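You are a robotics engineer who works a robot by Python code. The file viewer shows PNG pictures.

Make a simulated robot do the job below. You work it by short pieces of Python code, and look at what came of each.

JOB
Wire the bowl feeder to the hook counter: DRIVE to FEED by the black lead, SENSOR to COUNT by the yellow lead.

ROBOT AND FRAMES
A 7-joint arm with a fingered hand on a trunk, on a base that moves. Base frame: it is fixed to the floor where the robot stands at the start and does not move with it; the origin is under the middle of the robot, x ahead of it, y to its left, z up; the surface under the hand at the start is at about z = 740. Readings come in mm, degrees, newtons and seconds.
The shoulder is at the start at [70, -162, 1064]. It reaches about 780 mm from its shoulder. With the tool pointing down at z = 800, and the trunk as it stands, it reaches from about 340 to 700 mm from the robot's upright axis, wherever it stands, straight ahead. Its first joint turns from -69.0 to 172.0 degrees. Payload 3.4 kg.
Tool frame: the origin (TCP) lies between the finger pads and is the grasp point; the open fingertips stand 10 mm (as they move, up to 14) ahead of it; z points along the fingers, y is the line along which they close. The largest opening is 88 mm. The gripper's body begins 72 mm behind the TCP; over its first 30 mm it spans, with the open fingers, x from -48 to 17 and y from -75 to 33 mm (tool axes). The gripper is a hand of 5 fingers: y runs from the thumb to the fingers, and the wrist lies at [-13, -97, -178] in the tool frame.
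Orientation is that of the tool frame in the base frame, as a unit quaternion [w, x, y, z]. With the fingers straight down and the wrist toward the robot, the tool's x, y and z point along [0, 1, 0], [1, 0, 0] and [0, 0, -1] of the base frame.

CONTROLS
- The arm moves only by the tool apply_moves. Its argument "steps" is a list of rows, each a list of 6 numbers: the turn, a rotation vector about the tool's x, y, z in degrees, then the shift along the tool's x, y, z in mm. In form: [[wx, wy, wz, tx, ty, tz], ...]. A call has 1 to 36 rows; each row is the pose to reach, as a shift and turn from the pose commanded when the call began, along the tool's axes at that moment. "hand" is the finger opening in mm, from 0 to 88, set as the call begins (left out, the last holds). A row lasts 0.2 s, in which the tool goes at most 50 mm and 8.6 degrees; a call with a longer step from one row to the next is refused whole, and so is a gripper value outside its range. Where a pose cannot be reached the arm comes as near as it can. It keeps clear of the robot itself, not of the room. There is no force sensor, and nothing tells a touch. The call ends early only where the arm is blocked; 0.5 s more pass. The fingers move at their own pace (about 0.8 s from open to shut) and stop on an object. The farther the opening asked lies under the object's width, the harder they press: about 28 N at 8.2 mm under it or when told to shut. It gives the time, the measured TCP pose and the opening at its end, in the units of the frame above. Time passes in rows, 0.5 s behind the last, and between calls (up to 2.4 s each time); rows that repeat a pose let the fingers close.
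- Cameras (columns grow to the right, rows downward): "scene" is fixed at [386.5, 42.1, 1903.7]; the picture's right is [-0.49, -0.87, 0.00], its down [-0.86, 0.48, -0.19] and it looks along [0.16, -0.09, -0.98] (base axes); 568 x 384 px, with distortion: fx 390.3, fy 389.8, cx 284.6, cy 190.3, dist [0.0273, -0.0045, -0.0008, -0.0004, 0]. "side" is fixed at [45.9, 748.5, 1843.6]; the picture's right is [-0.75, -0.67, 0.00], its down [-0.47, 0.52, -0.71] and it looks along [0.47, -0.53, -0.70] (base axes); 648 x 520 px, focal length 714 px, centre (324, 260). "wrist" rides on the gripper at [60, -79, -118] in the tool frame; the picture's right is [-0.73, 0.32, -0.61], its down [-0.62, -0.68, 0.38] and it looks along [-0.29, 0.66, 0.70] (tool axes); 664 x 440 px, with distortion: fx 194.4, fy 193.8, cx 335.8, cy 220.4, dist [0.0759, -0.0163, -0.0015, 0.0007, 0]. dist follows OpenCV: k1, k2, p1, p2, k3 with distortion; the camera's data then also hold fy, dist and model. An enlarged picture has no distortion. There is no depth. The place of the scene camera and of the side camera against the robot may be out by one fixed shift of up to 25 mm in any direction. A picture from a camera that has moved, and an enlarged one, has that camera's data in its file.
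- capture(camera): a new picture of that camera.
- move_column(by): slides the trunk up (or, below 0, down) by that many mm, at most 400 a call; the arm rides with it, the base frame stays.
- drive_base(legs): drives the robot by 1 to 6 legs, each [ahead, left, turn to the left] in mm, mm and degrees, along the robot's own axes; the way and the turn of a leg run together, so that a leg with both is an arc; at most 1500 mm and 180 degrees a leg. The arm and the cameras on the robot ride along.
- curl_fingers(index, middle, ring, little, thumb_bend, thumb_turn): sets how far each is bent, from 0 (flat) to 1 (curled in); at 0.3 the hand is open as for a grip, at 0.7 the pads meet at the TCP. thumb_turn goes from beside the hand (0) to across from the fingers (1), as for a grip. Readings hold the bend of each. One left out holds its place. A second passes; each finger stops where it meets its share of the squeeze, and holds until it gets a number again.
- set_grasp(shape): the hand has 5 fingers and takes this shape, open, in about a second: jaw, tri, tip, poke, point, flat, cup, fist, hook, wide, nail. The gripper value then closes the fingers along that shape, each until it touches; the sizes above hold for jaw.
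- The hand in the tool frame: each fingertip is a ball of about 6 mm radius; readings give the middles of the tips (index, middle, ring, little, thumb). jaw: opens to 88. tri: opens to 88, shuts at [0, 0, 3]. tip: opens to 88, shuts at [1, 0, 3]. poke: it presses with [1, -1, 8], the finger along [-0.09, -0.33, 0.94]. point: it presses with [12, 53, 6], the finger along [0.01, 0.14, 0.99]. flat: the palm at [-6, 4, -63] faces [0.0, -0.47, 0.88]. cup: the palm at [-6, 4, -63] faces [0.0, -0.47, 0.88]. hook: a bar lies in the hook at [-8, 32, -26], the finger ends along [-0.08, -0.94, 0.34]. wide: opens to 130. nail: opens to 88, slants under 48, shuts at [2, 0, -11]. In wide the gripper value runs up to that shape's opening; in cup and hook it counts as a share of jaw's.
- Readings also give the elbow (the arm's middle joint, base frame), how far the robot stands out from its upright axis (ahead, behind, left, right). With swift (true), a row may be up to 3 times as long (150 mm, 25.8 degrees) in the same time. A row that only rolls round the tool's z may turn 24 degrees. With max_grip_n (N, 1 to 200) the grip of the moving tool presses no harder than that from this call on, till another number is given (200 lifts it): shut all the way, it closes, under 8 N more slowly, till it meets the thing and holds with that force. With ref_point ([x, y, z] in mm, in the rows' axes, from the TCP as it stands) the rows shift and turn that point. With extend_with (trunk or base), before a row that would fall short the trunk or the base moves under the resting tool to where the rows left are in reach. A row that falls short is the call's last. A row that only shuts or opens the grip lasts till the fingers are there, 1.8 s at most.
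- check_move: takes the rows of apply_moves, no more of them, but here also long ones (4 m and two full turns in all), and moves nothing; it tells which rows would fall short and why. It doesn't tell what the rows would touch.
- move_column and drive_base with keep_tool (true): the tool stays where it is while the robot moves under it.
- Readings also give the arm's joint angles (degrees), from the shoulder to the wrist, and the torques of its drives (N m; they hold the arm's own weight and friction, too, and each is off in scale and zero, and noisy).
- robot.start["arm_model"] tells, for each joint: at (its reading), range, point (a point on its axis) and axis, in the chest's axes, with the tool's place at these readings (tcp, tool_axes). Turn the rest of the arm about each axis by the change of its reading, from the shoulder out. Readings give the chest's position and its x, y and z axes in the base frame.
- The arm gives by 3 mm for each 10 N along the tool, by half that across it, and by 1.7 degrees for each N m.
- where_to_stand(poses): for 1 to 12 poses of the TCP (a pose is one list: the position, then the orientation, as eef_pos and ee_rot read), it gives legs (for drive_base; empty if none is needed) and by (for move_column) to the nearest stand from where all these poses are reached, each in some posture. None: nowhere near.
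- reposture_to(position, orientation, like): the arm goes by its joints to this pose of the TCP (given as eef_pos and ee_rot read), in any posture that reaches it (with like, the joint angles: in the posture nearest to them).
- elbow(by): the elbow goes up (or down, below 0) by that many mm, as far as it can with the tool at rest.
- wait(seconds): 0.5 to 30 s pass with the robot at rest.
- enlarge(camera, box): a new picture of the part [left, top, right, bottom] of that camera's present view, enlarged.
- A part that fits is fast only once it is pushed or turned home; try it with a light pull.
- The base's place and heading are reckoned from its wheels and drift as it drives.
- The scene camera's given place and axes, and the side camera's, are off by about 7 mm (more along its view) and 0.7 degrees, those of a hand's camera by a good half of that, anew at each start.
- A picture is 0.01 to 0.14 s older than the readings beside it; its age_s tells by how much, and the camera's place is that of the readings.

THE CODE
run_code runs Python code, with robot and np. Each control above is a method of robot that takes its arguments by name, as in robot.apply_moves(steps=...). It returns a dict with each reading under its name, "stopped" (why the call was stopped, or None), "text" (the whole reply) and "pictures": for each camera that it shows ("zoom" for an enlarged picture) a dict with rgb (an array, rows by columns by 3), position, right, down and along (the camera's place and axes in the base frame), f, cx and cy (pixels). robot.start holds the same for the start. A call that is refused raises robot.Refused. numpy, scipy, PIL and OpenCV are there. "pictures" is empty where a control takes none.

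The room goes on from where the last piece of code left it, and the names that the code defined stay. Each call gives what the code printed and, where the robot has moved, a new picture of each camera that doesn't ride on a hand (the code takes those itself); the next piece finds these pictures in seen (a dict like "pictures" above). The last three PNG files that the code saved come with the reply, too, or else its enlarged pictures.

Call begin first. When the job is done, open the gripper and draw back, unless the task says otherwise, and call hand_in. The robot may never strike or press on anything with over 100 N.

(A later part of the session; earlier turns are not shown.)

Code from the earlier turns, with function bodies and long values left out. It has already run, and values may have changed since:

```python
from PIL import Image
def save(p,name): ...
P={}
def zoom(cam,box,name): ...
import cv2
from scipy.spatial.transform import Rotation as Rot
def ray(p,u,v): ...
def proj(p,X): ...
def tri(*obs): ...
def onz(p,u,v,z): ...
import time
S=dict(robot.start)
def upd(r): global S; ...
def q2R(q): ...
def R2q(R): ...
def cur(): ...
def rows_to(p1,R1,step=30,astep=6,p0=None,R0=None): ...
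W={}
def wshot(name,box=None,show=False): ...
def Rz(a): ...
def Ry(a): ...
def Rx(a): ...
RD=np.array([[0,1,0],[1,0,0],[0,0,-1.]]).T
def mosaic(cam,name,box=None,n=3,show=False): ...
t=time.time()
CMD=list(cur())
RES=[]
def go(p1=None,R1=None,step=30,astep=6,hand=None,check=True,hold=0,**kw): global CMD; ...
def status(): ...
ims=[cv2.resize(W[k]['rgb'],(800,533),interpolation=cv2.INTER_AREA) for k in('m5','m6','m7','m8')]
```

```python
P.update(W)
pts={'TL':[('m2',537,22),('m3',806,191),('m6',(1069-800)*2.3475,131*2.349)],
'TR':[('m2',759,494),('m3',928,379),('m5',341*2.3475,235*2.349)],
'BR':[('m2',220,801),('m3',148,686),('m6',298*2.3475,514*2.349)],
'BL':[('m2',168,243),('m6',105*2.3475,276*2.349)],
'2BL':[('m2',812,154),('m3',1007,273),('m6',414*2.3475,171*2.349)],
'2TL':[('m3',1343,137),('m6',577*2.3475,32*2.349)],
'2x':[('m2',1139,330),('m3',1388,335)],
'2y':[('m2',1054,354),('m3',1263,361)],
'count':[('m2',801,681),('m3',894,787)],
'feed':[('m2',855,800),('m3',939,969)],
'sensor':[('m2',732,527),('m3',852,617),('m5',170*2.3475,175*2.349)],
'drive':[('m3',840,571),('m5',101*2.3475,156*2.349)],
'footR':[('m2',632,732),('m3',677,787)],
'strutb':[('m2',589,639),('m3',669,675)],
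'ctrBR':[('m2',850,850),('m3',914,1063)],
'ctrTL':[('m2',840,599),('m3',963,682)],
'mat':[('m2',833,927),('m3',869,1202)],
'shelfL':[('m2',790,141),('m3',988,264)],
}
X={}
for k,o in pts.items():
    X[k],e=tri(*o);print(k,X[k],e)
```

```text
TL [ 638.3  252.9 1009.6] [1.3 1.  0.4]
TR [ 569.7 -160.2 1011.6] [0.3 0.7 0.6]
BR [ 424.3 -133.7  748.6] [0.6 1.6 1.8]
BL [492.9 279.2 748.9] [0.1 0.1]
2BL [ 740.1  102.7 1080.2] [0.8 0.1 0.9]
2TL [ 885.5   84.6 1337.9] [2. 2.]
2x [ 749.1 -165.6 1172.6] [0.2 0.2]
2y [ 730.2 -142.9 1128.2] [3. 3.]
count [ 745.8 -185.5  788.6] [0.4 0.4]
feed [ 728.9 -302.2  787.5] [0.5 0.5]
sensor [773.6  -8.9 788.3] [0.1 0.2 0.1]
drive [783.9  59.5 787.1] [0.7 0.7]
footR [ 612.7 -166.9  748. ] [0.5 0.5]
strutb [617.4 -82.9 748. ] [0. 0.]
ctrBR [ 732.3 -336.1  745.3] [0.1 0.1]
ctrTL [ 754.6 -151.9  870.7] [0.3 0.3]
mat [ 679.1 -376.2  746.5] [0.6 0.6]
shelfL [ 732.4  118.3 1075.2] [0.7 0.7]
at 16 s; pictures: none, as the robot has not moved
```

```python
from scipy.optimize import least_squares
def camM(p): return np.array([p['right'],p['down'],p['along']],float)
def projN(p,Xs):
    c=(np.asarray(Xs,float)-p['position'])@camM(p).T
    return np.stack([p['cx']+p['f']*c[...,0]/c[...,2],p['cy']+p.get('fy',p['f'])*c[...,1]/c[...,2]],-1),c[...,2]
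def rectify(p,O,e1,e2,w,h,s):
    # plane image: pixel (i,j) -> O+e1*i/s+e2*j/s
    K=np.array([[p['f'],0,p['cx']],[0,p['f'],p['cy']],[0,0,1.]])
    H=K@camM(p)@np.array([e1/s,e2/s,O-p['position']]).T
    im=cv2.warpPerspective(np.asarray(p['rgb']).astype(np.uint8),H,(int(w*s),int(h*s)),flags=cv2.INTER_CUBIC|cv2.WARP_INVERSE_MAP)
    return im,H
def unit(v): v=np.array(v,float); return v/np.linalg.norm(v)
planes={}
e1=unit(X['TR']-X['TL']);e2=X['BL']-X['TL'];e2=unit(e2-e1*(e2@e1));planes['s1']=(X['TL'],e1,e2,420,300,2)
planes['s2']=(X['2TL'],e1,e2,420,300,2)
planes['ctr']=(X['ctrTL'],e1,np.array([0,0,-1.]),190,125,4)
planes['fdr']=(X['drive']-e1*35+[0,0,35],e1,np.array([0,0,-1.]),140,70,4)
views=['m1','m2','m3','m4','m5','m6','m7','m8','mscene','mside']
sift=cv2.SIFT_create(contrastThreshold=0.02)
OBS=[] # tracks
for pn,ref in(('s1','m2'),('s2','m2'),('ctr','m2'),('fdr','m5')):
    O,a,b,w,h,s=planes[pn]
    ri,rH=rectify(W[ref],O,a,b,w,h,s); rg=cv2.cvtColor(ri,cv2.COLOR_RGB2GRAY)
    c=cv2.goodFeaturesToTrack(rg,70 if pn[0]=='s' else 15,0.03,30)[:,0]
    c=[x for x in c.astype(int) if 22<x[0]<w*s-22 and 22<x[1]<h*s-22]
    tr=[{ref:(rH@[x[0],x[1],1])} for x in c]
    for v in views:
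        if v==ref: continue
        pad=60 if v in('mscene','mside') else 12
        im,H=rectify(W[v],O-a*pad-b*pad,a,b,w+2*pad,h+2*pad,s); g=cv2.cvtColor(im,cv2.COLOR_RGB2GRAY); n=0
        found=[]
        for i,x in enumerate(c):
            T=cv2.GaussianBlur(rg,(0,0),1.0)[x[1]-20:x[1]+21,x[0]-20:x[0]+21]
            A=cv2.GaussianBlur(g[x[1]-20:x[1]+21+2*pad*s,x[0]-20:x[0]+21+2*pad*s],(0,0),0.7)
            m=cv2.matchTemplate(A,T,cv2.TM_CCOEFF_NORMED);_,mx,_,(u,vv)=cv2.minMaxLoc(m)
            if mx<0.88 or u in(0,m.shape[1]-1) or vv in(0,m.shape[0]-1): continue
            du=(m[vv,u-1]-m[vv,u+1])/(2*(m[vv,u-1]-2*mx+m[vv,u+1]));dv=(m[vv-1,u]-m[vv+1,u])/(2*(m[vv-1,u]-2*mx+m[vv+1,u]))
            found.append((i,x,np.array([x[0]+u+du,x[1]+vv+dv])))
        if len(found)>=4:
            M,inl=cv2.estimateAffine2D(np.array([f[1] for f in found],float),np.array([f[2] for f in found]),ransacReprojThreshold=3)
            for f,k in zip(found,inl[:,0]):
                if k: tr[f[0]][v]=H@np.r_[f[2],1]; n+=1
        print(pn,v,n,end='; ')
    for t,x in zip(tr,c):
        if len(t)>=3: OBS.append((O+a*x[0]/s+b*x[1]/s,{k:q[:2]/q[2] for k,q in t.items()},pn))
print(len(OBS))
```

```text
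s1 m1 43; s1 m3 46; s1 m4 32; s1 m5 33; s1 m6 43; s1 m7 21; s1 m8 20; s1 mscene 30; s1 mside 45; s2 m1 45; s2 m3 50; s2 m4 5; s2 m5 4; s2 m6 31; s2 m7 0; s2 m8 0; s2 mscene 40; s2 mside 41; ctr m1 8; ctr m3 9; ctr m4 15; ctr m5 15; ctr m6 0; ctr m7 0; ctr m8 0; ctr mscene 0; ctr mside 15; fdr m1 6; fdr m2 0; fdr m3 8; fdr m4 12; fdr m6 0; fdr m7 0; fdr m8 0; fdr mscene 0; fdr mside 12; 134
at 16 s; pictures: none, as the robot has not moved
```

```python
from scipy.sparse import lil_matrix
# extra manual tracks on the table, tying in the fixed cameras
P.update(W)
extra=[(np.array([545,-520,750.]),{'s_yellow':(342,113),'t_yellow':(325,100)}),(np.array([505,-535,750.]),{'s_yellow':(453,142),'t_yellow':(386,149)}),
(np.array([750,440,770.]),{'s_black':(261,392),'t_black':(220,263)}),(np.array([880,390,750.]),{'s_black':(190,182),'t_black':(219,100)}),
(X['count'],{'t_counter':(138,263),'s_dev':(450,296),'m2':(801,681),'m3':(894,787)}),(X['feed'],{'t_counter':(372,178),'s_dev':(563,231),'m2':(855,800),'m3':(939,969)}),
(X['sensor'],{'t_feeder':(350,172),'m2':(732,527),'m3':(852,617)})]
for k in list(P):
    if k[:2]=='s_' or k=='side0':P[k]['cam']='side'
    if k[:2]=='t_' or k=='scene0':P[k]['cam']='scene'
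TR=[(o[0],o[1]) for o in OBS]+extra
wv=views[:8]
def corr(p,x6,nz=None):
    q=dict(p);M=camM(p)
    dR=Rot.from_rotvec(x6[3:],degrees=True).as_matrix()
    if p['cam']=='wrist':
        q['position']=p['position']+M.T@x6[:3]; M2=dR@M
        if nz is not None:
            N=Rot.from_rotvec(nz[3:],degrees=True).as_matrix();t=p['tool'][0]
            q['position']=t+nz[:3]+N@(q['position']-t);M2=M2@N.T
    else:
        q['position']=p['position']+x6[:3];M2=dR@M
    q['right'],q['down'],q['along']=M2;return q
names=sorted({k for t in TR for k in t[1]})
idx={k:[i for i,t in enumerate(TR) if k in t[1]] for k in names}
uv={k:np.array([TR[i][1][k] for i in idx[k]],float) for k in names}
def unpack(x): return {'wrist':x[:6],'scene':x[6:12],'side':x[12:18]},x[18:66].reshape(8,6),x[66:].reshape(-1,3)
def fres(x,det=False):
    C,N,Xs=unpack(x);r=[]
    for k in names:
        p=P[k];q=corr(p,C[p['cam']],N[wv.index(k)] if k in wv else None)
        e=(projN(q,Xs[idx[k]])[0]-uv[k])/(0.5 if k[0]=='m' else 1.5)
        if det:print(k,len(e),np.round(np.median(np.abs(e)),2),end='; ')
        r.append(e.ravel())
    r+=[(N/np.array([.8,.8,.8,.15,.15,.15])).ravel(),C['wrist']/np.array([4,4,4,.5,.5,.5]),C['scene']/np.array([25,25,25,1,1,1]),C['side']/np.array([25,25,25,1,1,1])]
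    return np.concatenate(r)
x0=np.r_[np.zeros(66),np.array([t[0] for t in TR]).ravel()]
t=time.time()
sol=least_squares(fres,x0,loss='soft_l1',x_scale='jac',max_nfev=40)
fres(sol.x,True);CAL,N,Xs=unpack(sol.x)
np.set_printoptions(precision=2)
print(time.time()-t,CAL);print(N);print(Xs[-7:])
cov=np.linalg.inv(sol.jac.T@sol.jac);print(np.sqrt(np.diag(cov))[:18])
```

```text
m1 99 0.13; m2 125 0.11; m3 115 0.11; m4 64 0.12; m5 64 0.14; m6 74 0.13; m7 21 0.11; m8 20 0.12; mscene 70 0.17; mside 113 0.09; s_black 2 0.18; s_dev 2 0.29; s_yellow 2 0.06; t_black 2 0.36; t_counter 2 0.27; t_feeder 1 0.57; t_yellow 2 0.12; 26.433558464050293 {'wrist': array([-2.93,  3.94,  0.84, -0.05, -0.1 , -0.2 ]), 'scene': array([ 21.84,   1.06, -11.63,  -0.84,   0.27,  -0.39]), 'side': array([12.58, -3.64,  4.37,  0.34,  0.13, -0.04])}
[[-0.04 -0.17  0.06  0.05 -0.04 -0.01]
 [-0.53 -0.91 -0.75  0.02 -0.05  0.07]
 [ 0.08  0.51 -0.65  0.02  0.26 -0.11]
 [ 0.62  0.39  0.04 -0.01 -0.06 -0.02]
 [-0.21  0.46  0.38 -0.1  -0.12  0.04]
 [ 0.31 -1.39  0.83 -0.08  0.02 -0.04]
 [-0.11  0.17 -0.69 -0.01  0.25  0.04]
 [-0.09  0.12  0.81 -0.09 -0.14  0.01]]
[[ 542.03 -525.34  752.96]
 [ 504.2  -537.69  753.  ]
 [ 760.73  439.44  758.68]
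 [ 885.12  386.82  748.7 ]
 [ 746.89 -185.72  781.73]
 [ 727.88 -303.28  781.97]
 [ 774.9    -8.63  782.31]]
[1.78 1.22 0.99 0.12 0.11 0.11 2.01 1.69 2.64 0.12 0.12 0.11 2.47 2.45 3.09 0.1  0.11 0.11]
at 16 s; pictures: none, as the robot has not moved
```

```python
Q={}
for k,p in P.items():
    if 'cam' in p: Q[k]=corr(p,CAL[p['cam']],N[wv.index(k)] if k in wv else None)
def T(*obs): return tri(*[(Q[k],u,v) for k,u,v in obs])
for k,o in pts.items(): X[k],e=T(*o)
cp=Xs[[i for i,o in enumerate(OBS) if o[2] in('ctr',)]];fp=Xs[[i for i,o in enumerate(OBS) if o[2] in('fdr',)]]
d=X['drive']-X['feed'];TH=np.degrees(np.arctan2(-d[0],d[1]));print('heading',TH)
B=Rz(TH)
def tb(x): return np.asarray(x,float)@B
def fb(x): return np.asarray(x,float)@B.T
for k in X: print(k,tb(X[k]))
print(tb(cp)[:,0],tb(fp)[:,0])
ims=[]
for k in('mscene','mside'):
    im,H=rectify(Q[k],fb([1000,900,741]),fb([0,-1,0]),fb([-1,0,0]),1600,700,1)
    im=im.copy()
    for v in range(-700,901,100): cv2.line(im,(900-v,0),(900-v,700),(255,255,0),1);cv2.putText(im,str(v),(902-v,690),0,0.5,(255,255,0),1)
    for u in range(300,1001,100): cv2.line(im,(0,1000-u),(1600,1000-u),(255,255,0),1);cv2.putText(im,str(u),(2,998-u),0,0.5,(255,255,0),1)
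    ims.append(im)
Image.fromarray(np.vstack(ims)).save('a.png')
```

```text
heading -9.051560555674921
TL [ 591.37  348.79 1006.02]
TR [ 588.02  -69.31 1006.01]
BR [439.19 -66.81 746.33]
BL [442.55 350.55 746.9 ]
2BL [ 715.63  215.61 1076.33]
2TL [ 865.81  220.79 1335.21]
2x [ 770.72  -45.2  1168.44]
2y [ 747.32  -25.98 1123.44]
count [765.46 -66.88 783.1 ]
feed [ 766.89 -184.9   781.7 ]
sensor [767.4  114.14 781.75]
drive [766.89 184.04 780.66]
footR [629.08 -70.93 746.35]
strutb [621.31  12.89 745.5 ]
ctrBR [ 775.97 -217.73  738.68]
ctrTL [769.92 -32.04 864.85]
mat [ 728.63 -265.69  740.92]
shelfL [ 708.92  236.74 1070.86]
[767.08 767.12 767.08 767.04 767.1  767.04 767.25 767.14 767.32 767.09 767.1  767.18 767.15 767.06 767.11] [766.91 766.86 766.78 766.94 766.82 766.87 766.89 766.92 766.94 766.8  766.81 766.87]
at 16 s; pictures: a.png
```

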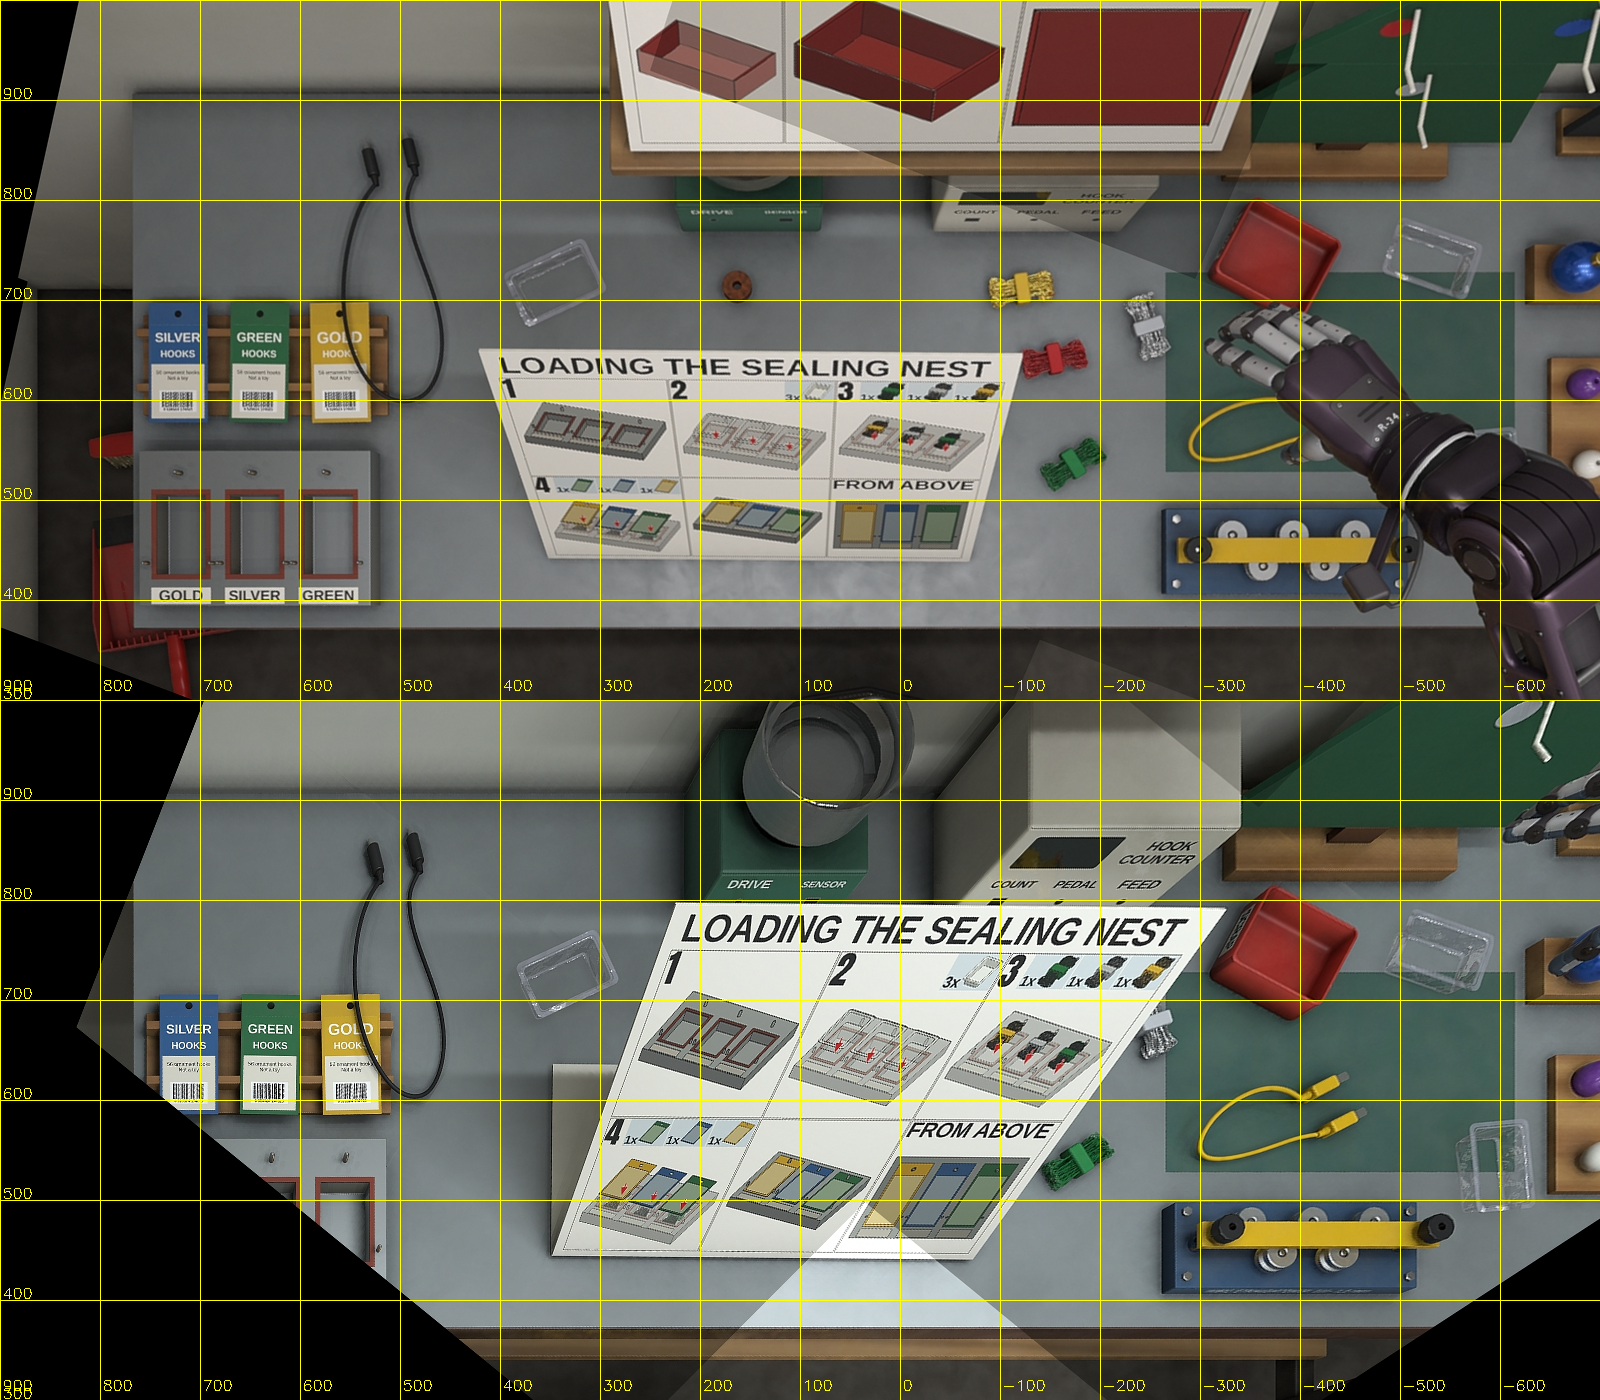

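```python
AM=robot.start['arm_model'];J0=np.array(AM['at']);JR=np.array(AM['range']);JP=np.array(AM['point']);JA=np.array([unit(a) for a in AM['axis']])
TC0=np.array(AM['tcp']);TA0=np.array(AM['tool_axes']).T
u_,_,v_=np.linalg.svd(TA0);TA0=u_@v_
def rod(a,th):
    K=np.array([[0,-a[2],a[1]],[a[2],0,-a[0]],[-a[1],a[0],0]]);return np.eye(3)+np.sin(th)*K+(1-np.cos(th))*K@K
def fk(q,cp=np.zeros(3),cR=np.eye(3)):
    R=cR.copy();t=np.array(cp,float);F=[]
    for i in range(7):
        Ri=rod(JA[i],np.radians(q[i]-J0[i]));t=t+R@(JP[i]-Ri@JP[i]);R=R@Ri;F.append((R,t))
    return F
def skel(q,cp=np.zeros(3),cR=np.eye(3)):
    F=fk(q,cp,cR);pts=np.array([F[i][0]@JP[i]+F[i][1] for i in range(7)]);ax=np.array([F[i][0]@JA[i] for i in range(7)])
    return pts,ax,F[6][0]@TC0+F[6][1],F[6][0]@TA0
def chest(): return np.array(S['chest position']),np.array(S['chest axes']).T
pt,ax,tc,tR=skel(S['joint angles'],*chest());print(tc,cur()[0],pt[3],S['elbow'])
def fz(cam,box,name=None):
    p=dict(robot.enlarge(camera=cam,box=[int(b) for b in box])['pictures']['zoom']);p['cam']=cam;p=corr(p,CAL[cam])
    if name:Q[name]=p
    return p
def fzat(cam,Xc,half,name=None):
    p0=Q[cam+'0'];c=proj(p0,Xc);d=np.linalg.norm(np.array(Xc)-p0['position']);h=half*p0['f']/d
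    Wd,H={'scene':(568,384),'side':(648,520)}[cam];hh=h*H/Wd
    return fz(cam,[max(0,c[0]-h),max(0,c[1]-hh),min(Wd,c[0]+h),min(H,c[1]+hh)],name)
def fmos(cam,box,n=2,name='tmp'):
    p=corr(mosaic(cam,name,box,n),CAL[cam]);Q[name]=p;return p
ims=[]
for cam,box in(('scene',[230,160,540,384]),('side',[390,90,648,290])):
    p=fmos(cam,box,2);im=p['rgb'].copy()
    for a in list(pt)+[tc]:
        c,z=projN(p,a);cv2.circle(im,tuple(int(x) for x in c),3,(0,255,0),-1)
    for a,r in((pt[3],50),(pt[5],50),(pt[4],40),((pt[4]+pt[5])/2,40),(pt[6],40),((pt[2]+pt[3])/2,50)):
        c,z=projN(p,a);cv2.circle(im,tuple(int(x) for x in c),int(r*p['f']/z),(255,255,0),1)
    Image.fromarray(im).save(cam+'_arm.png')
```

```text
[ 447.09   59.12 1110.92] [ 449.5   59.  1110.8] [ 310.39 -344.01 1130.44] [311.3, -345.3, 1129.3]
at 16 s; pictures: scene_arm.png, side_arm.png
```

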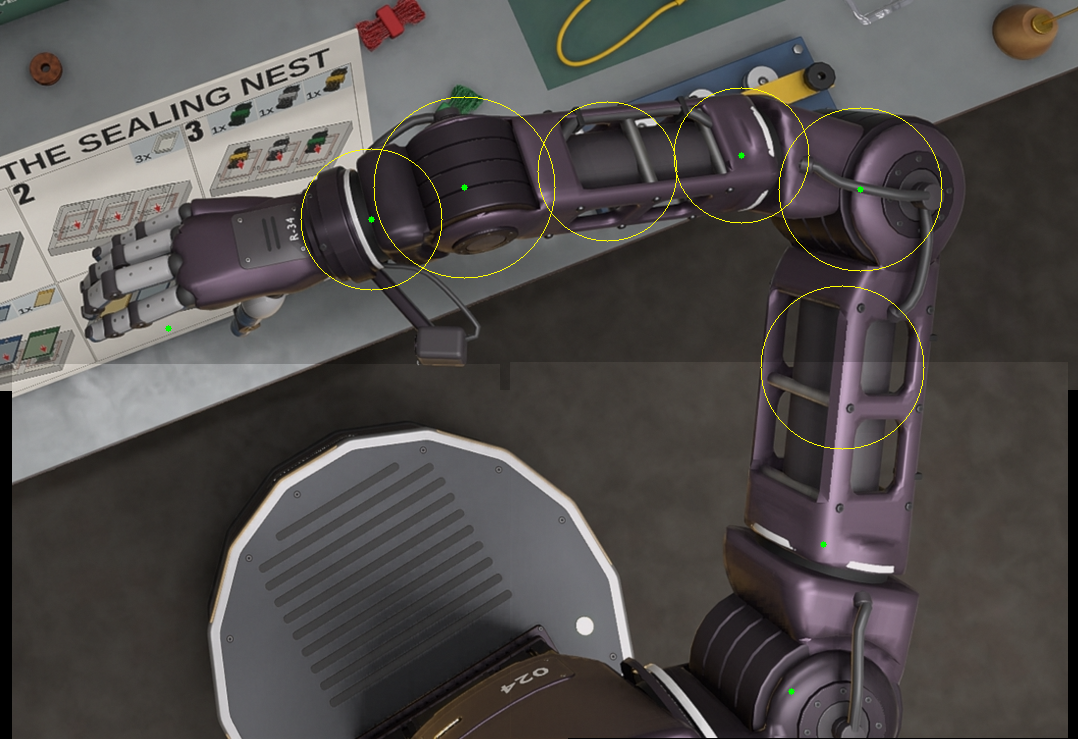

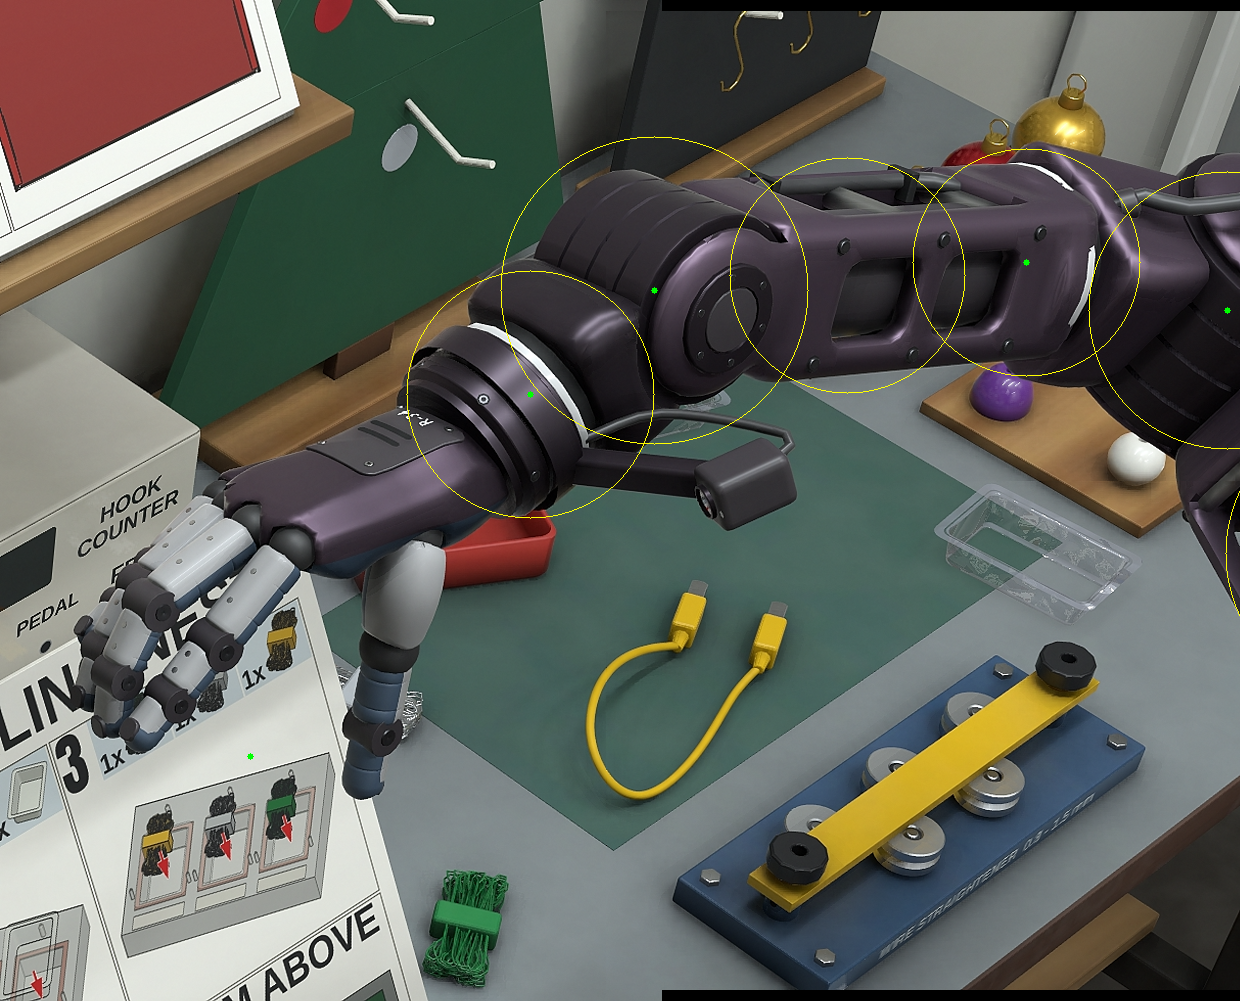

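```python
def onb(k,u,v,axis,val):
    p=Q[k] if isinstance(k,str) else k
    o,d=ray(p,u,v);o=tb(o);d=tb(d);return o+d*(val-o[axis])/d[axis]
print('leg',onb('m3',669,675,1,13),onb('m3',728,470,1,13),onb('m2',589,639,1,13),onb('m2',590,596,1,13))
print('leg foot other',onb('m3',410,597,2,745))
print('bowl',[tb(T(*o)[0]) for o in([('m2',773,397),('m3',917,504)],)])
print('fdr corners',onb('m3',834,667,0,767),onb('m3',869,620,0,767),onb('m3',815,575,0,767),onb('m3',858,531,0,767))
print('ctr corners',onb('m2',850,850,0,767),onb('m2',935,795,0,767),onb('m2',840,599,0,767),onb('m2',769,668,0,767))
print('bracket',tb(T(('m2',888,370),('m3',1035,497))[0]))
print('shelf',tb(T(('m2',779,158),('m3',977,278))[0]),tb(T(('m2',790,141),('m3',988,264))[0]))
def orth(p,O,e1,e2,w,h,s,grid=10,lab=(0,0,1,1)):
    im,H=rectify(p,fb(O),fb(e1),fb(e2),w,h,s);im=im.copy()
    e1=np.array(e1);e2=np.array(e2);a=np.argmax(abs(e1));b=np.argmax(abs(e2))
    for g in np.arange(-2000,2000,grid):
        x=(g-O[a])/e1[a]*s
        if 0<=x<w*s: cv2.line(im,(int(round(x)),0),(int(round(x)),8),(255,0,255),1);cv2.putText(im,str(int(g)),(int(x)-10,20),0,0.35,(255,0,255),1)
        y=(g-O[b])/e2[b]*s
        if 0<=y<h*s: cv2.line(im,(0,int(round(y))),(8,int(round(y))),(255,0,255),1);cv2.putText(im,str(int(g)),(10,int(y)+4),0,0.35,(255,0,255),1)
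    return im
rowsi=[]
for k in('m3','m5','m4'):
    rowsi.append(np.hstack([orth(Q[k],[767,v+15,797],[0,-1,0],[0,0,-1],30,30,10,5) for v in(184,114,-66,-185)]))
Image.fromarray(np.vstack(rowsi)).save('a.png')
ims=[]
for cam in('scene','side'):
    p=fzat(cam,fb([600,-420,748]),70);q=fzat(cam,fb([840,510,748]),70)
    ims.append(np.hstack([orth(p,[640,-380,748],[0,-1,0],[-1,0,0],90,90,6),orth(q,[880,555,748],[0,-1,0],[-1,0,0],90,90,6)]))
Image.fromarray(np.vstack(ims)).save('b.png')
```

```text
leg [621.42  13.   745.43] [575.68  13.   896.22] [621.35  13.   745.28] [602.91  13.   804.13]
leg foot other [489.14  13.8  745.  ]
bowl [array([800.41, 211.99, 876.23])]
fdr corners [767.    80.56 746.62] [767.    92.17 800.5 ] [767.   215.14 745.79] [767.   209.11 817.7 ]
ctr corners [ 767.   -218.75  750.29] [ 767.   -216.42  864.99] [767.   -33.72 867.3 ] [767.   -32.55 748.42]
bracket [899.87 208.13 958.32]
shelf [ 708.47  236.62 1057.25] [ 708.92  236.74 1070.86]
at 16 s; pictures: a.png, b.png
```

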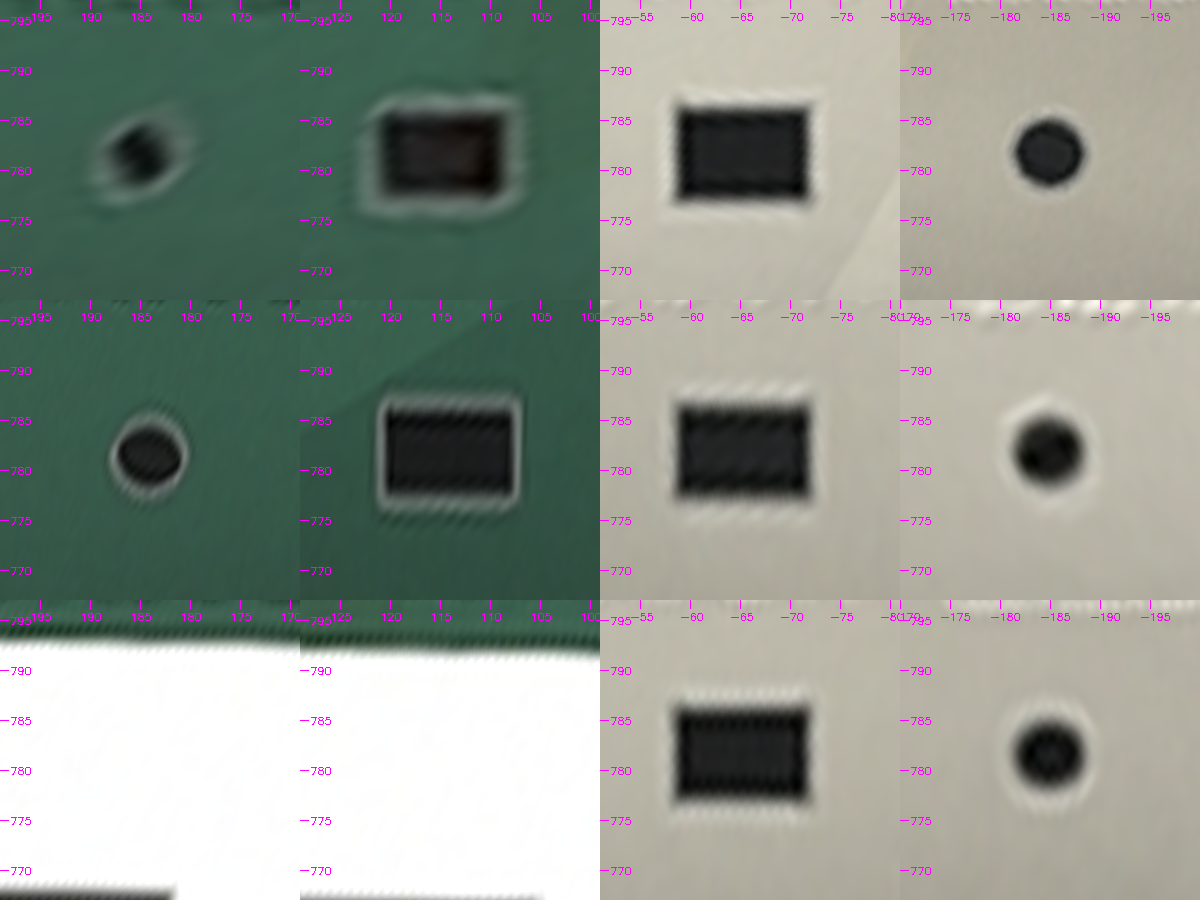

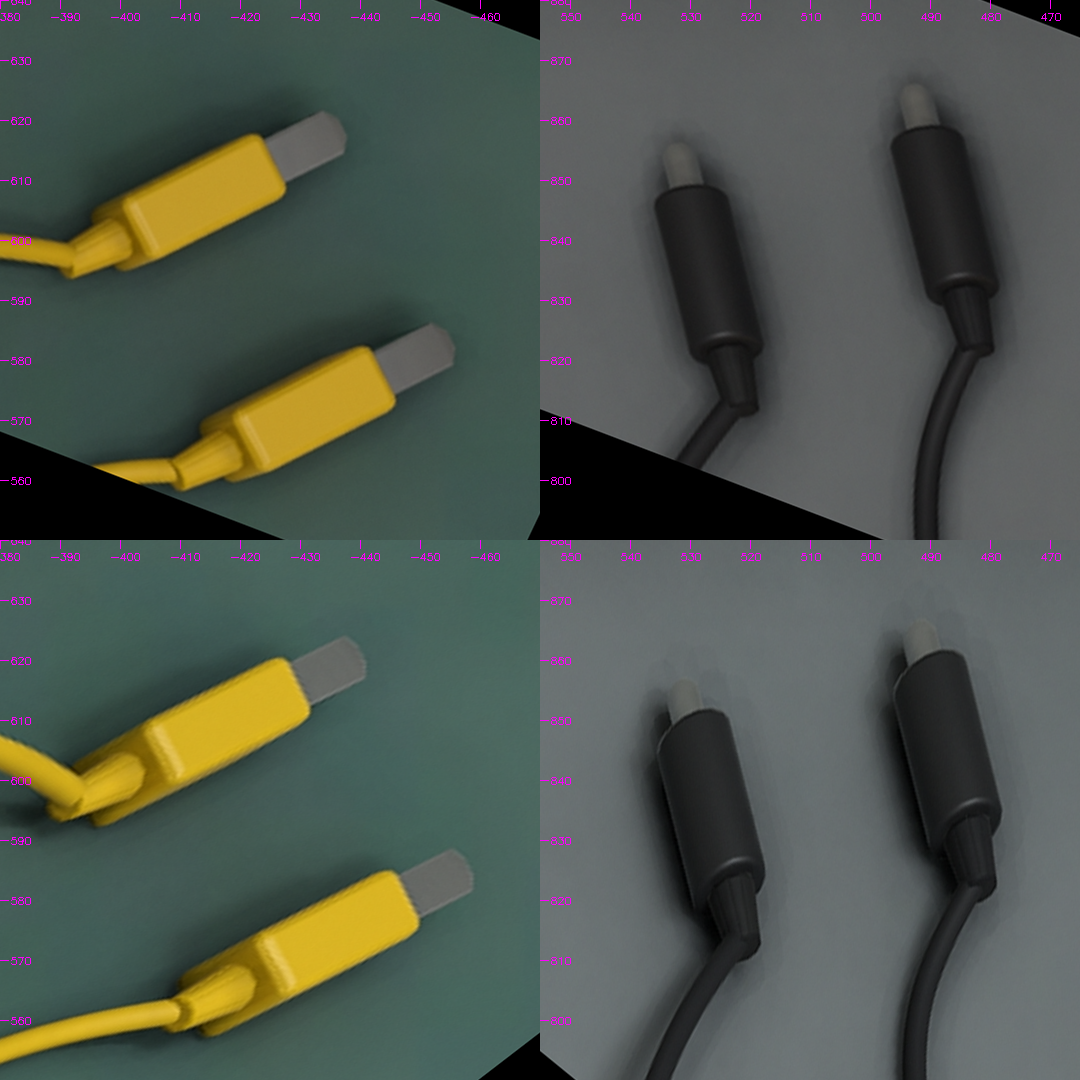

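```python
def RR(x,y): x=unit(x);y=unit(np.array(y,float)-x*(x@np.array(y,float)));return np.array([x,y,np.cross(x,y)]).T
go([470,60,1150],RR([0,0,1],[1,0,0]),astep=7); status()
def toolortho(p,xoff,e1,e2,O,w,h,s,tool=None,grid=10):
    tp,tR=tool or cur()
    O=np.array(O,float);e1=np.array(e1,float);e2=np.array(e2,float)
    im,H=rectify(p,tp+tR@O,tR@e1,tR@e2,w,h,s);im=im.copy()
    a=np.argmax(abs(e1));b=np.argmax(abs(e2))
    for g in np.arange(-300,300,grid):
        x=(g-O[a])/e1[a]*s
        if 0<=x<w*s: cv2.line(im,(int(round(x)),0),(int(round(x)),8 if g else 2000),(255,0,255),1);cv2.putText(im,str(int(g)),(int(x)-10,20),0,0.33,(255,255,0),1)
        y=(g-O[b])/e2[b]*s
        if 0<=y<h*s: cv2.line(im,(0,int(round(y))),(8 if g else 2000,int(round(y))),(255,0,255),1);cv2.putText(im,str(int(g)),(10,int(y)+4),0,0.33,(255,255,0),1)
    return im
ims=[];ims2=[]
for sh in('tri','tip','nail'):
    upd(robot.set_grasp(shape=sh)); go(hand=12,hold=4,check=False)
    print(sh,S['gripper_width'],S['bend'],S['fingertips'])
    tp,tR=cur();p=fzat('scene',tp+tR@[0,-10,-45],130)
    ims.append(toolortho(p,0,[0,0,-1],[0,-1,0],[5,60,20],150,140,3.5))
    p=fzat('side',tp+tR@[0,-10,-35],85);ims2.append(cv2.resize(p['rgb'],(525,421)))
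Image.fromarray(np.vstack([np.hstack(ims),np.hstack(ims2)])).save('a.png')
```

```text
pos [ 467.7   59.6 1150.6] res [-2.3  -0.4   0.6   0.23  0.11  0.11] w 87.8 J [135.9, 38.6, -128.6, 125.8, 152.8, 28.5, 57.0] elbow [257.9, -337.8, 1227.6] chest z 1059.1
tri 11.6 [0.64, 0.64, 0.95, 0.96, 0.65, 1.0] [[7.6, 11.9, 2.3], [-6.5, 11.9, 3.3], [-21.0, -6.2, -46.0], [-30.7, -7.3, -51.6], [-0.5, -12.4, 3.4]]
tip 11.8 [0.64, 0.93, 0.95, 0.96, 0.64, 1.0] [[-0.5, 10.9, 3.6], [-6.3, -3.1, -38.5], [-21.0, -6.2, -46.0], [-30.7, -7.3, -51.6], [-0.6, -12.0, 2.1]]
nail 11.4 [0.73, 0.93, 0.95, 0.96, 0.5, 1.0] [[2.4, 12.0, -10.4], [-6.3, -3.1, -38.5], [-21.0, -6.2, -46.0], [-30.7, -7.3, -51.6], [2.0, -12.4, -11.5]]
at 29 s; pictures: scene, side, a.png
```

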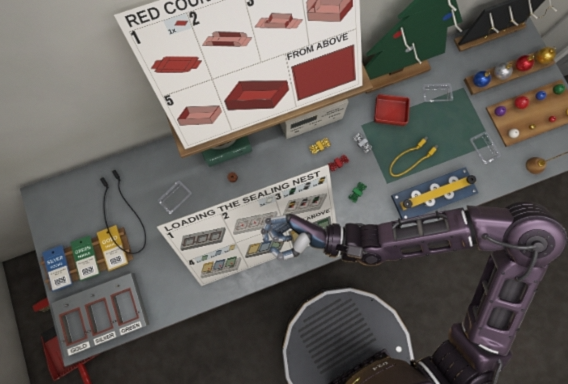

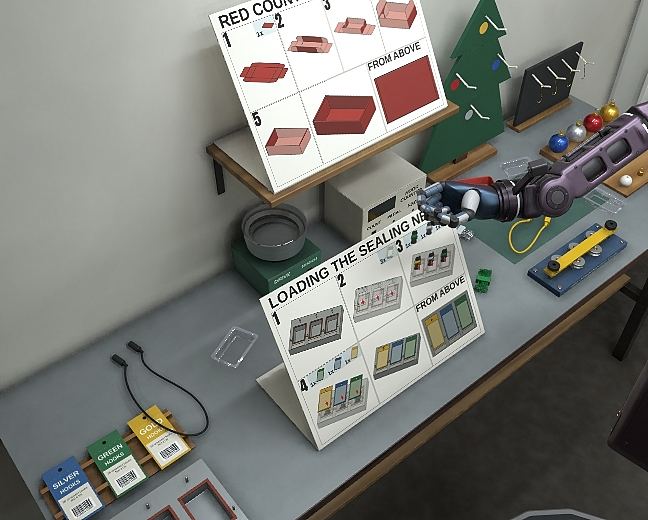

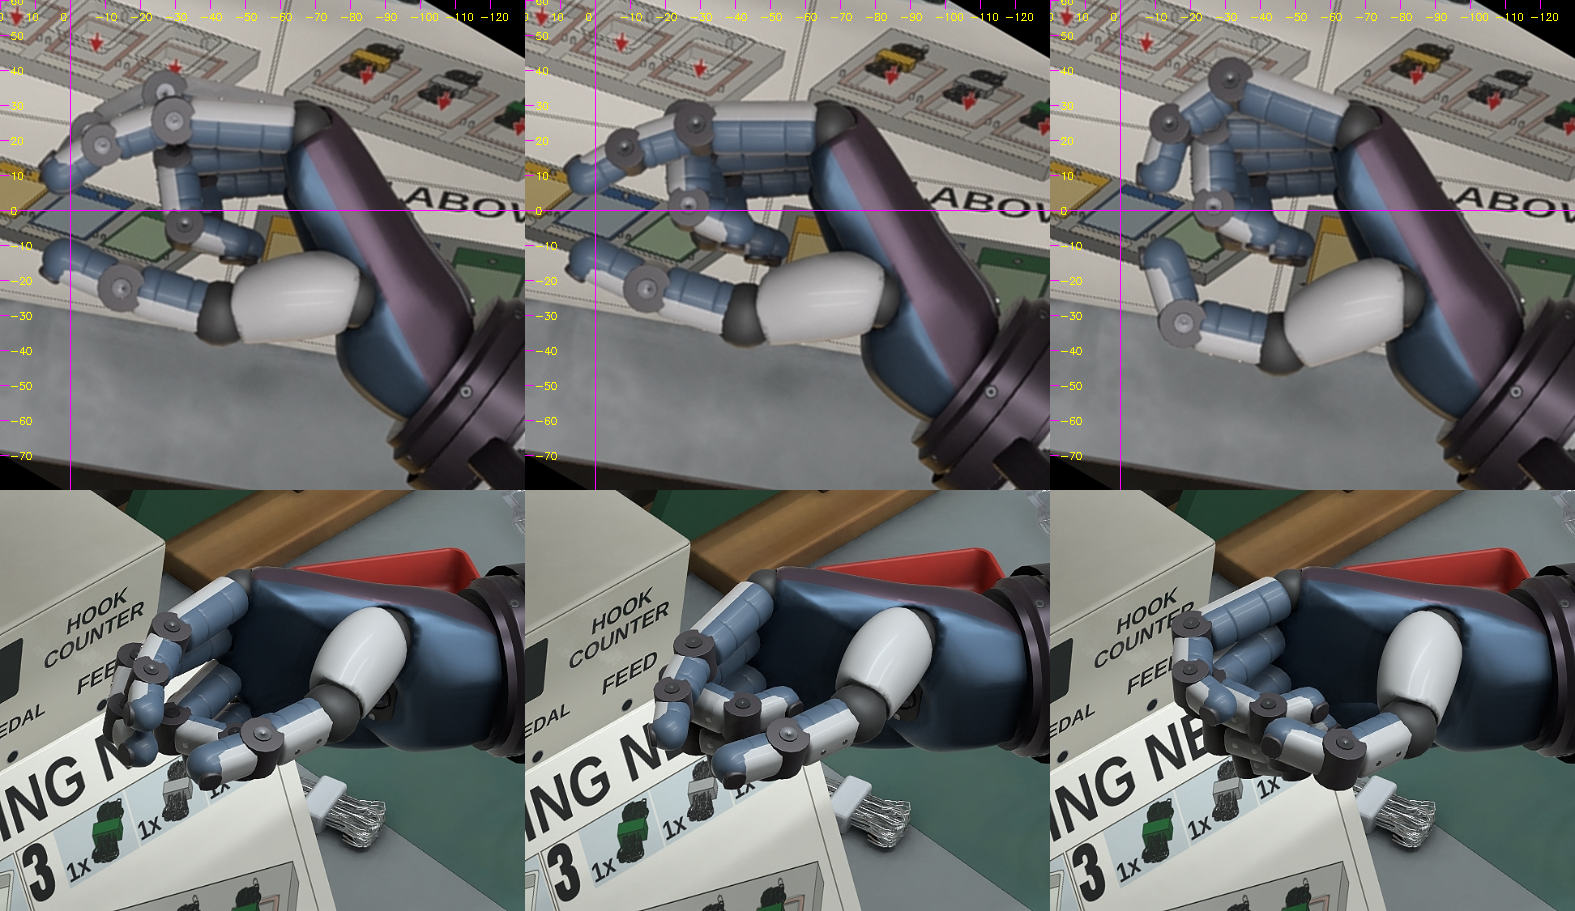

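```python
upd(robot.set_grasp(shape='tip'))
def sdbox(p,lo,hi):
    c=(np.array(lo)+hi)/2;h=(np.array(hi)-lo)/2;d=np.abs(p-c)-h
    return np.linalg.norm(np.maximum(d,0),axis=-1)+np.minimum(d.max(-1),0)
def sdslab(p,a,b,v0,v1,th):
    a=np.array(a,float);e=np.array(b)-a;L=np.linalg.norm(e);e=e/L
    q=np.stack([(p[:,0]-a[0])*e[0]+(p[:,2]-a[1])*e[1],p[:,1],(p[:,0]-a[0])*e[1]-(p[:,2]-a[1])*e[0]],-1)
    return sdbox(q,[0,v0,0],[L,v1,th])
def sdcyl(p,c,r,z0,z1):
    d=np.stack([np.hypot(p[:,0]-c[0],p[:,1]-c[1])-r,np.abs(p[:,2]-(z0+z1)/2)-(z1-z0)/2],-1)
    return np.linalg.norm(np.maximum(d,0),axis=-1)+np.minimum(d.max(-1),0)
BOX={'table':([372,-1200,690],[905,767,741]),'wall':([905,-2000,0],[1100,2000,2500]),'feeder':([767,79,741],[897,219,814]),'counter':([767,-223,741],[897,-31,868]),
'shelf':([708,-228,1056],[905,238,1072]),'bracket':([740,195,1040],[905,220,1056]),'foot':([441,-70,741],[631,351,746]),'cards':([578,510,741],[700,760,762]),'nest':([395,520,741],[550,765,778]),
'blister':([675,295,741],[760,396,758]),'gold':([692,-155,741],[730,-87,756]),'red':([622,-188,741],[665,-122,756]),'silver':([638,-270,741],[710,-223,756]),'green':([508,-207,741],[563,-139,756]),
'tray':([688,-440,741],[800,-308,772]),'tree':([790,-560,741],[905,-290,1150]),'straightener':([405,-520,741],[495,-260,795]),'grommet':([699,148,741],[729,178,756]),'baubles':([500,-1000,741],[905,-620,830])}
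def env(p):
    D={k:sdbox(p,*b) for k,b in BOX.items()}
    D['sign']=sdslab(p,(440,746),(589,1007),-70,351,6);D['leg']=sdslab(p,(621,745),(560,947),12,270,1)
    D['sign2']=sdslab(p,(715,1076),(866,1336),-202,222,6);D['bowl']=sdcyl(p,(832,149),71,812,878)
    return D
HS=np.array([[0,12,3,6.5],[2,18,-9,7],[5,25,-28,7],[8,25,-48,7],[12,25,-69,8],[-7,24,-26,7.5],[-5,23,-48,8],[-4,24,-67,8],[-23,17,-29,7],[-20,18,-50,8],[-19,20,-70,9],[-35,11,-37,7],[-34,12,-55,8],[-36,14,-73,11],
[-7,1,-27,7],[-22,-4,-31,7],[-32,-5,-38,7],[0,-12,3,6.5],[0,-22,-15,8],[0,-29,-42,10],[0,-25,-62,14],[0,-10,-88,20],[-28,-10,-88,20],[0,-36,-100,22],[-26,-36,-100,22],
[-13,-56,-123,39],[-13,-72,-145,40],[63.5,-87,-126,20],[35,-75,-135,10],[60,-103,-150,8]],float)
def handsph(p,R,w=12):
    H=HS.copy();e=(w-12)/2
    H[[0,1,2],1]+=e*np.array([1,.9,.6]);H[[17,18,19],1]-=e*np.array([1,.85,.5])
    return np.c_[p+H[:,:3]@R.T,H[:,3]]
def robsph(q,cp,cR,w=12):
    pt,ax,tc,tR=skel(q,cp,cR)
    L=[np.r_[pt[5],47]]+[np.r_[pt[5]+(pt[4]-pt[5])*t,42] for t in np.linspace(.15,1,7)]+[np.r_[(pt[3]+pt[4])/2,50],np.r_[pt[3]+ax[3]*22,56],np.r_[pt[3]-ax[3]*22,56]]+[np.r_[pt[2]+ax[2]*t,58] for t in(-90,-30,30,90,150)]
    return np.vstack([handsph(tc,tR,w),L]),tc,tR
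NH=len(HS)
def clear(Sp,skip=()):
    D=env(Sp[:,:3]);out=[]
    for k,d in D.items():
        if k in skip: continue
        d=d-Sp[:,3];i=d.argmin();out.append((round(float(d[i]),1),k,int(i)))
    return sorted(out)
def chestof(st): return np.array([st[0],st[1],st[3]]),Rz(st[2])
def toolR(head,a,roll=0):
    # plug axis heading (deg from +u), tilt a, roll about the plug axis (0: fingers down; 90: thumb on top)
    d=np.array([1.,0,0]);n=Rx(roll)@[0,0,-1.];y=np.cross(n,d);ca,sa=np.cos(np.radians(a)),np.sin(np.radians(a))
    return Rz(head)@np.array([ca*d-sa*n,y,sa*d+ca*n]).T
print(toolR(0,0,90))
def posecost(q,st,p,R,want=45,w=12):
    Sp,tc,tR=robsph(q,*chestof(st),w)
    D=env(Sp[NH-5:,:3]);d=np.min(list(D.values()),0)-Sp[NH-5:,3]
    lim=np.maximum(0,np.maximum(JR[:,0]+14-q,q-(JR[:,1]-14)))
    return np.r_[(tc-p)*2,Rot.from_matrix(tR@R.T).as_rotvec(degrees=True)*6,np.maximum(0,want-d)*0.3,lim*0.7,max(0,35-q[3])*.5,(q-QN)*0.01]
QN=np.array([100,45,-80,85,90,-30,0.])
def ik(st,p,R,q0=None,n=8,**kw):
    best=[];rng=np.random.default_rng(0)
    for i in range(n):
        qi=np.clip(q0 if(q0 is not None and i==0) else rng.uniform(JR[:,0]*.7,JR[:,1]*.8),JR[:,0]+1,JR[:,1]-1)
        s=least_squares(lambda q:posecost(q,st,p,R,**kw),qi,bounds=(JR[:,0],JR[:,1]),max_nfev=40);best.append((s.cost,s.x))
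    return sorted(best,key=lambda b:b[0])
def standopt(poses,umax=170,n=6,seed=0,vr=(-900,800),hr=(-60,100)):
    rng=np.random.default_rng(seed);out=[]
    for i in range(n):
        st=np.array([umax-20,np.clip(poses[0][0][1]+rng.uniform(-400,400),vr[0]+1,vr[1]-1),rng.uniform(*hr),rng.uniform(1000,1400)])
        q=ik(st,*poses[0],n=2)[0][1]
        x0=np.r_[st,np.tile(q,len(poses))]
        f=lambda x:np.concatenate([posecost(x[4+7*k:11+7*k],x[:4],*P_) for k,P_ in enumerate(poses)]+[(x[4+7*k:11+7*k]-x[11+7*k:18+7*k])*0.01 for k in range(len(poses)-1)])
        s=least_squares(f,x0,bounds=(np.r_[-300,vr[0],hr[0],800,np.tile(JR[:,0],len(poses))],np.r_[umax,vr[1],hr[1],1420,np.tile(JR[:,1],len(poses))]),max_nfev=50,x_scale=np.r_[5,5,1,5,np.ones(7*len(poses))])
        out.append((s.cost,s.x))
    return sorted(out,key=lambda b:b[0])
def report(c,x,poses):
    print('cost %.1f stand'%c,np.round(x[:4]))
    for k,(p,R) in enumerate(poses):
        q=x[4+7*k:11+7*k];Sp,tc,tR=robsph(q,*chestof(x[:4]));pt=skel(q,*chestof(x[:4]))[0]
        print('   q',np.round(q),'err %.1f'%np.linalg.norm(tc-p),'elbow',np.round(pt[3]),'wrist',np.round(pt[5]),clear(Sp[NH-5:])[:3],clear(Sp[:NH-5])[:2])
t=time.time()
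for a,roll in((20,-25),(30,-40),(25,0)):
    poses=[(np.array([752,184,782.]),toolR(0,a,roll))]
    print(a,roll)
    for c,x in standopt(poses,n=4)[:2]: report(c,x,poses)
print(time.time()-t)
```

```text
[[ 1.  0.  0.]
 [ 0. -0.  1.]
 [ 0. -1. -0.]]
20 -25
cost 1.9 stand [ 159.  708.   -6. 1050.]
   q [  53.    0.   42.   53.  104.   46. -110.] err 0.0 elbow [466. 493. 881.] wrist [679. 341. 889.] [(44.8, 'sign', 9), (45.0, 'nest', 14), (62.9, 'blister', 0)] [(7.5, 'feeder', 17), (10.3, 'bowl', 2)]
cost 2.3 stand [151. 533.  73. 935.]
   q [121.  61.  88.  99.  -6. -10. -81.] err 0.0 elbow [ 626.  572. 1001.] wrist [679. 341. 889.] [(62.9, 'blister', 0), (64.8, 'feeder', 0), (67.1, 'leg', 0)] [(7.5, 'feeder', 17), (10.3, 'bowl', 2)]
30 -40
cost 34.1 stand [ 168.  708.   -9. 1090.]
   q [ 44.  -3.  42.  49.  69.  29. -72.] err 1.0 elbow [438. 498. 883.] wrist [652. 353. 835.] [(27.4, 'blister', 0), (41.4, 'leg', 0), (44.2, 'table', 0)] [(7.1, 'feeder', 0), (12.3, 'bowl', 1)]
cost 35.0 stand [ 117.  521.   55. 1163.]
   q [ 33.  20. 112.  67.  31.  17. -45.] err 1.0 elbow [478. 529. 923.] wrist [652. 353. 835.] [(27.4, 'blister', 0), (41.3, 'leg', 0), (44.3, 'foot', 5)] [(7.1, 'feeder', 0), (12.3, 'bowl', 1)]
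25 0
cost 3.6 stand [ 128.  577.   51. 1033.]
   q [  53.   39.  100.   87.  130.   60. -158.] err 0.0 elbow [574. 524. 896.] wrist [666. 281. 938.] [(43.8, 'sign', 8), (44.7, 'nest', 14), (51.0, 'leg', 5)] [(7.2, 'feeder', 17), (10.0, 'bowl', 2)]
cost 11.7 stand [ 170.  468.   67. 1119.]
   q [ 97.  62. 127.  99. -16. -24. -57.] err 0.3 elbow [ 655.  473. 1117.] wrist [666. 281. 938.] [(36.1, 'sign', 8), (51.6, 'leg', 5), (60.3, 'bowl', 0)] [(7.0, 'feeder', 17), (9.8, 'bowl', 2)]
27.818207263946533
at 30 s; pictures: scene, side
```

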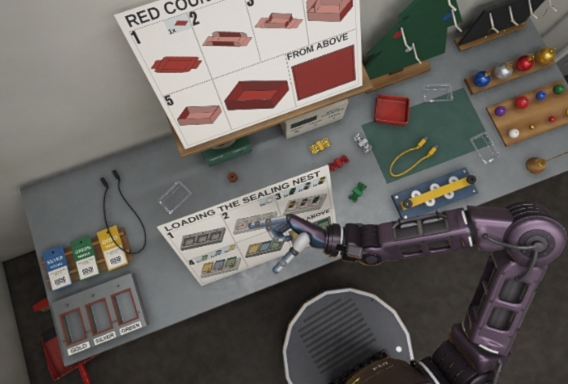

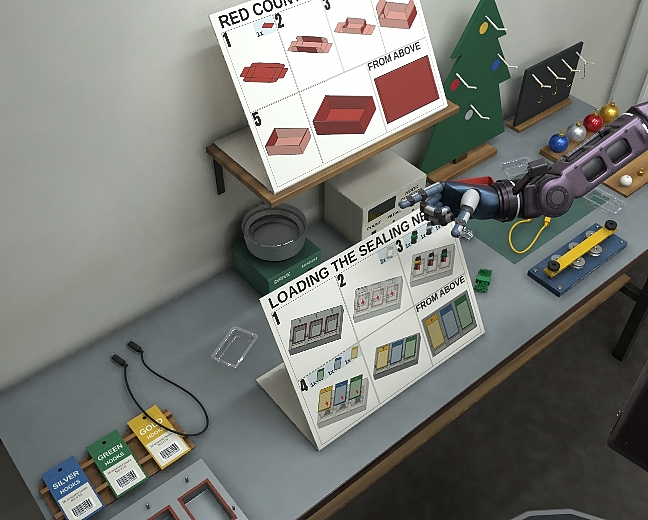

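```python
go([300,130,1100],Rz(15)@RR([0,0,1],[1,0,0])@Rx(0),hand=30); status()
go([270,130,900],Rz(15)@Rx(-20)@RR([0,0,1],[1,0,0])); status()
print(S['stands out'])
p=mosaic('wrist','m9',n=2,show=True); Q['m9']=corr(p,CAL['wrist'])
```

```text
NOT MOVED: would fall short: row 5, 6, 7 (row 5: joint 4 at its end (1 is at the shoulder); short by 6.0 mm and 0.0 degrees; the last pose is in reach with the trunk moved by -100.0 mm; with extend_with the robot looks for a place from which the rows are in reach)
fingertips at the last pose, as now bent (base frame): [[344.0, 144.0, 1101.0], [305.0, 91.0, 1094.0], [304.0, 83.0, 1080.0], [305.0, 77.0, 1070.0], [250.0, 118.0, 1102.0]]
Traceback (most recent call last):
  File "code18", line 2, in <module>
    go([300,130,1100],Rz(15)@RR([0,0,1],[1,0,0])@Rx(0),hand=30); status()
    ~~^^^^^^^^^^^^^^^^^^^^^^^^^^^^^^^^^^^^^^^^^^^^^^^^^^^^^^^^^
  File "code9", line 14, in go
    print('NOT MOVED:',c['text']); raise RuntimeError('not in reach')
                                   ^^^^^^^^^^^^^^^^^^^^^^^^^^^^^^^^^^
RuntimeError: not in reach
at 30 s; pictures: scene, side
```

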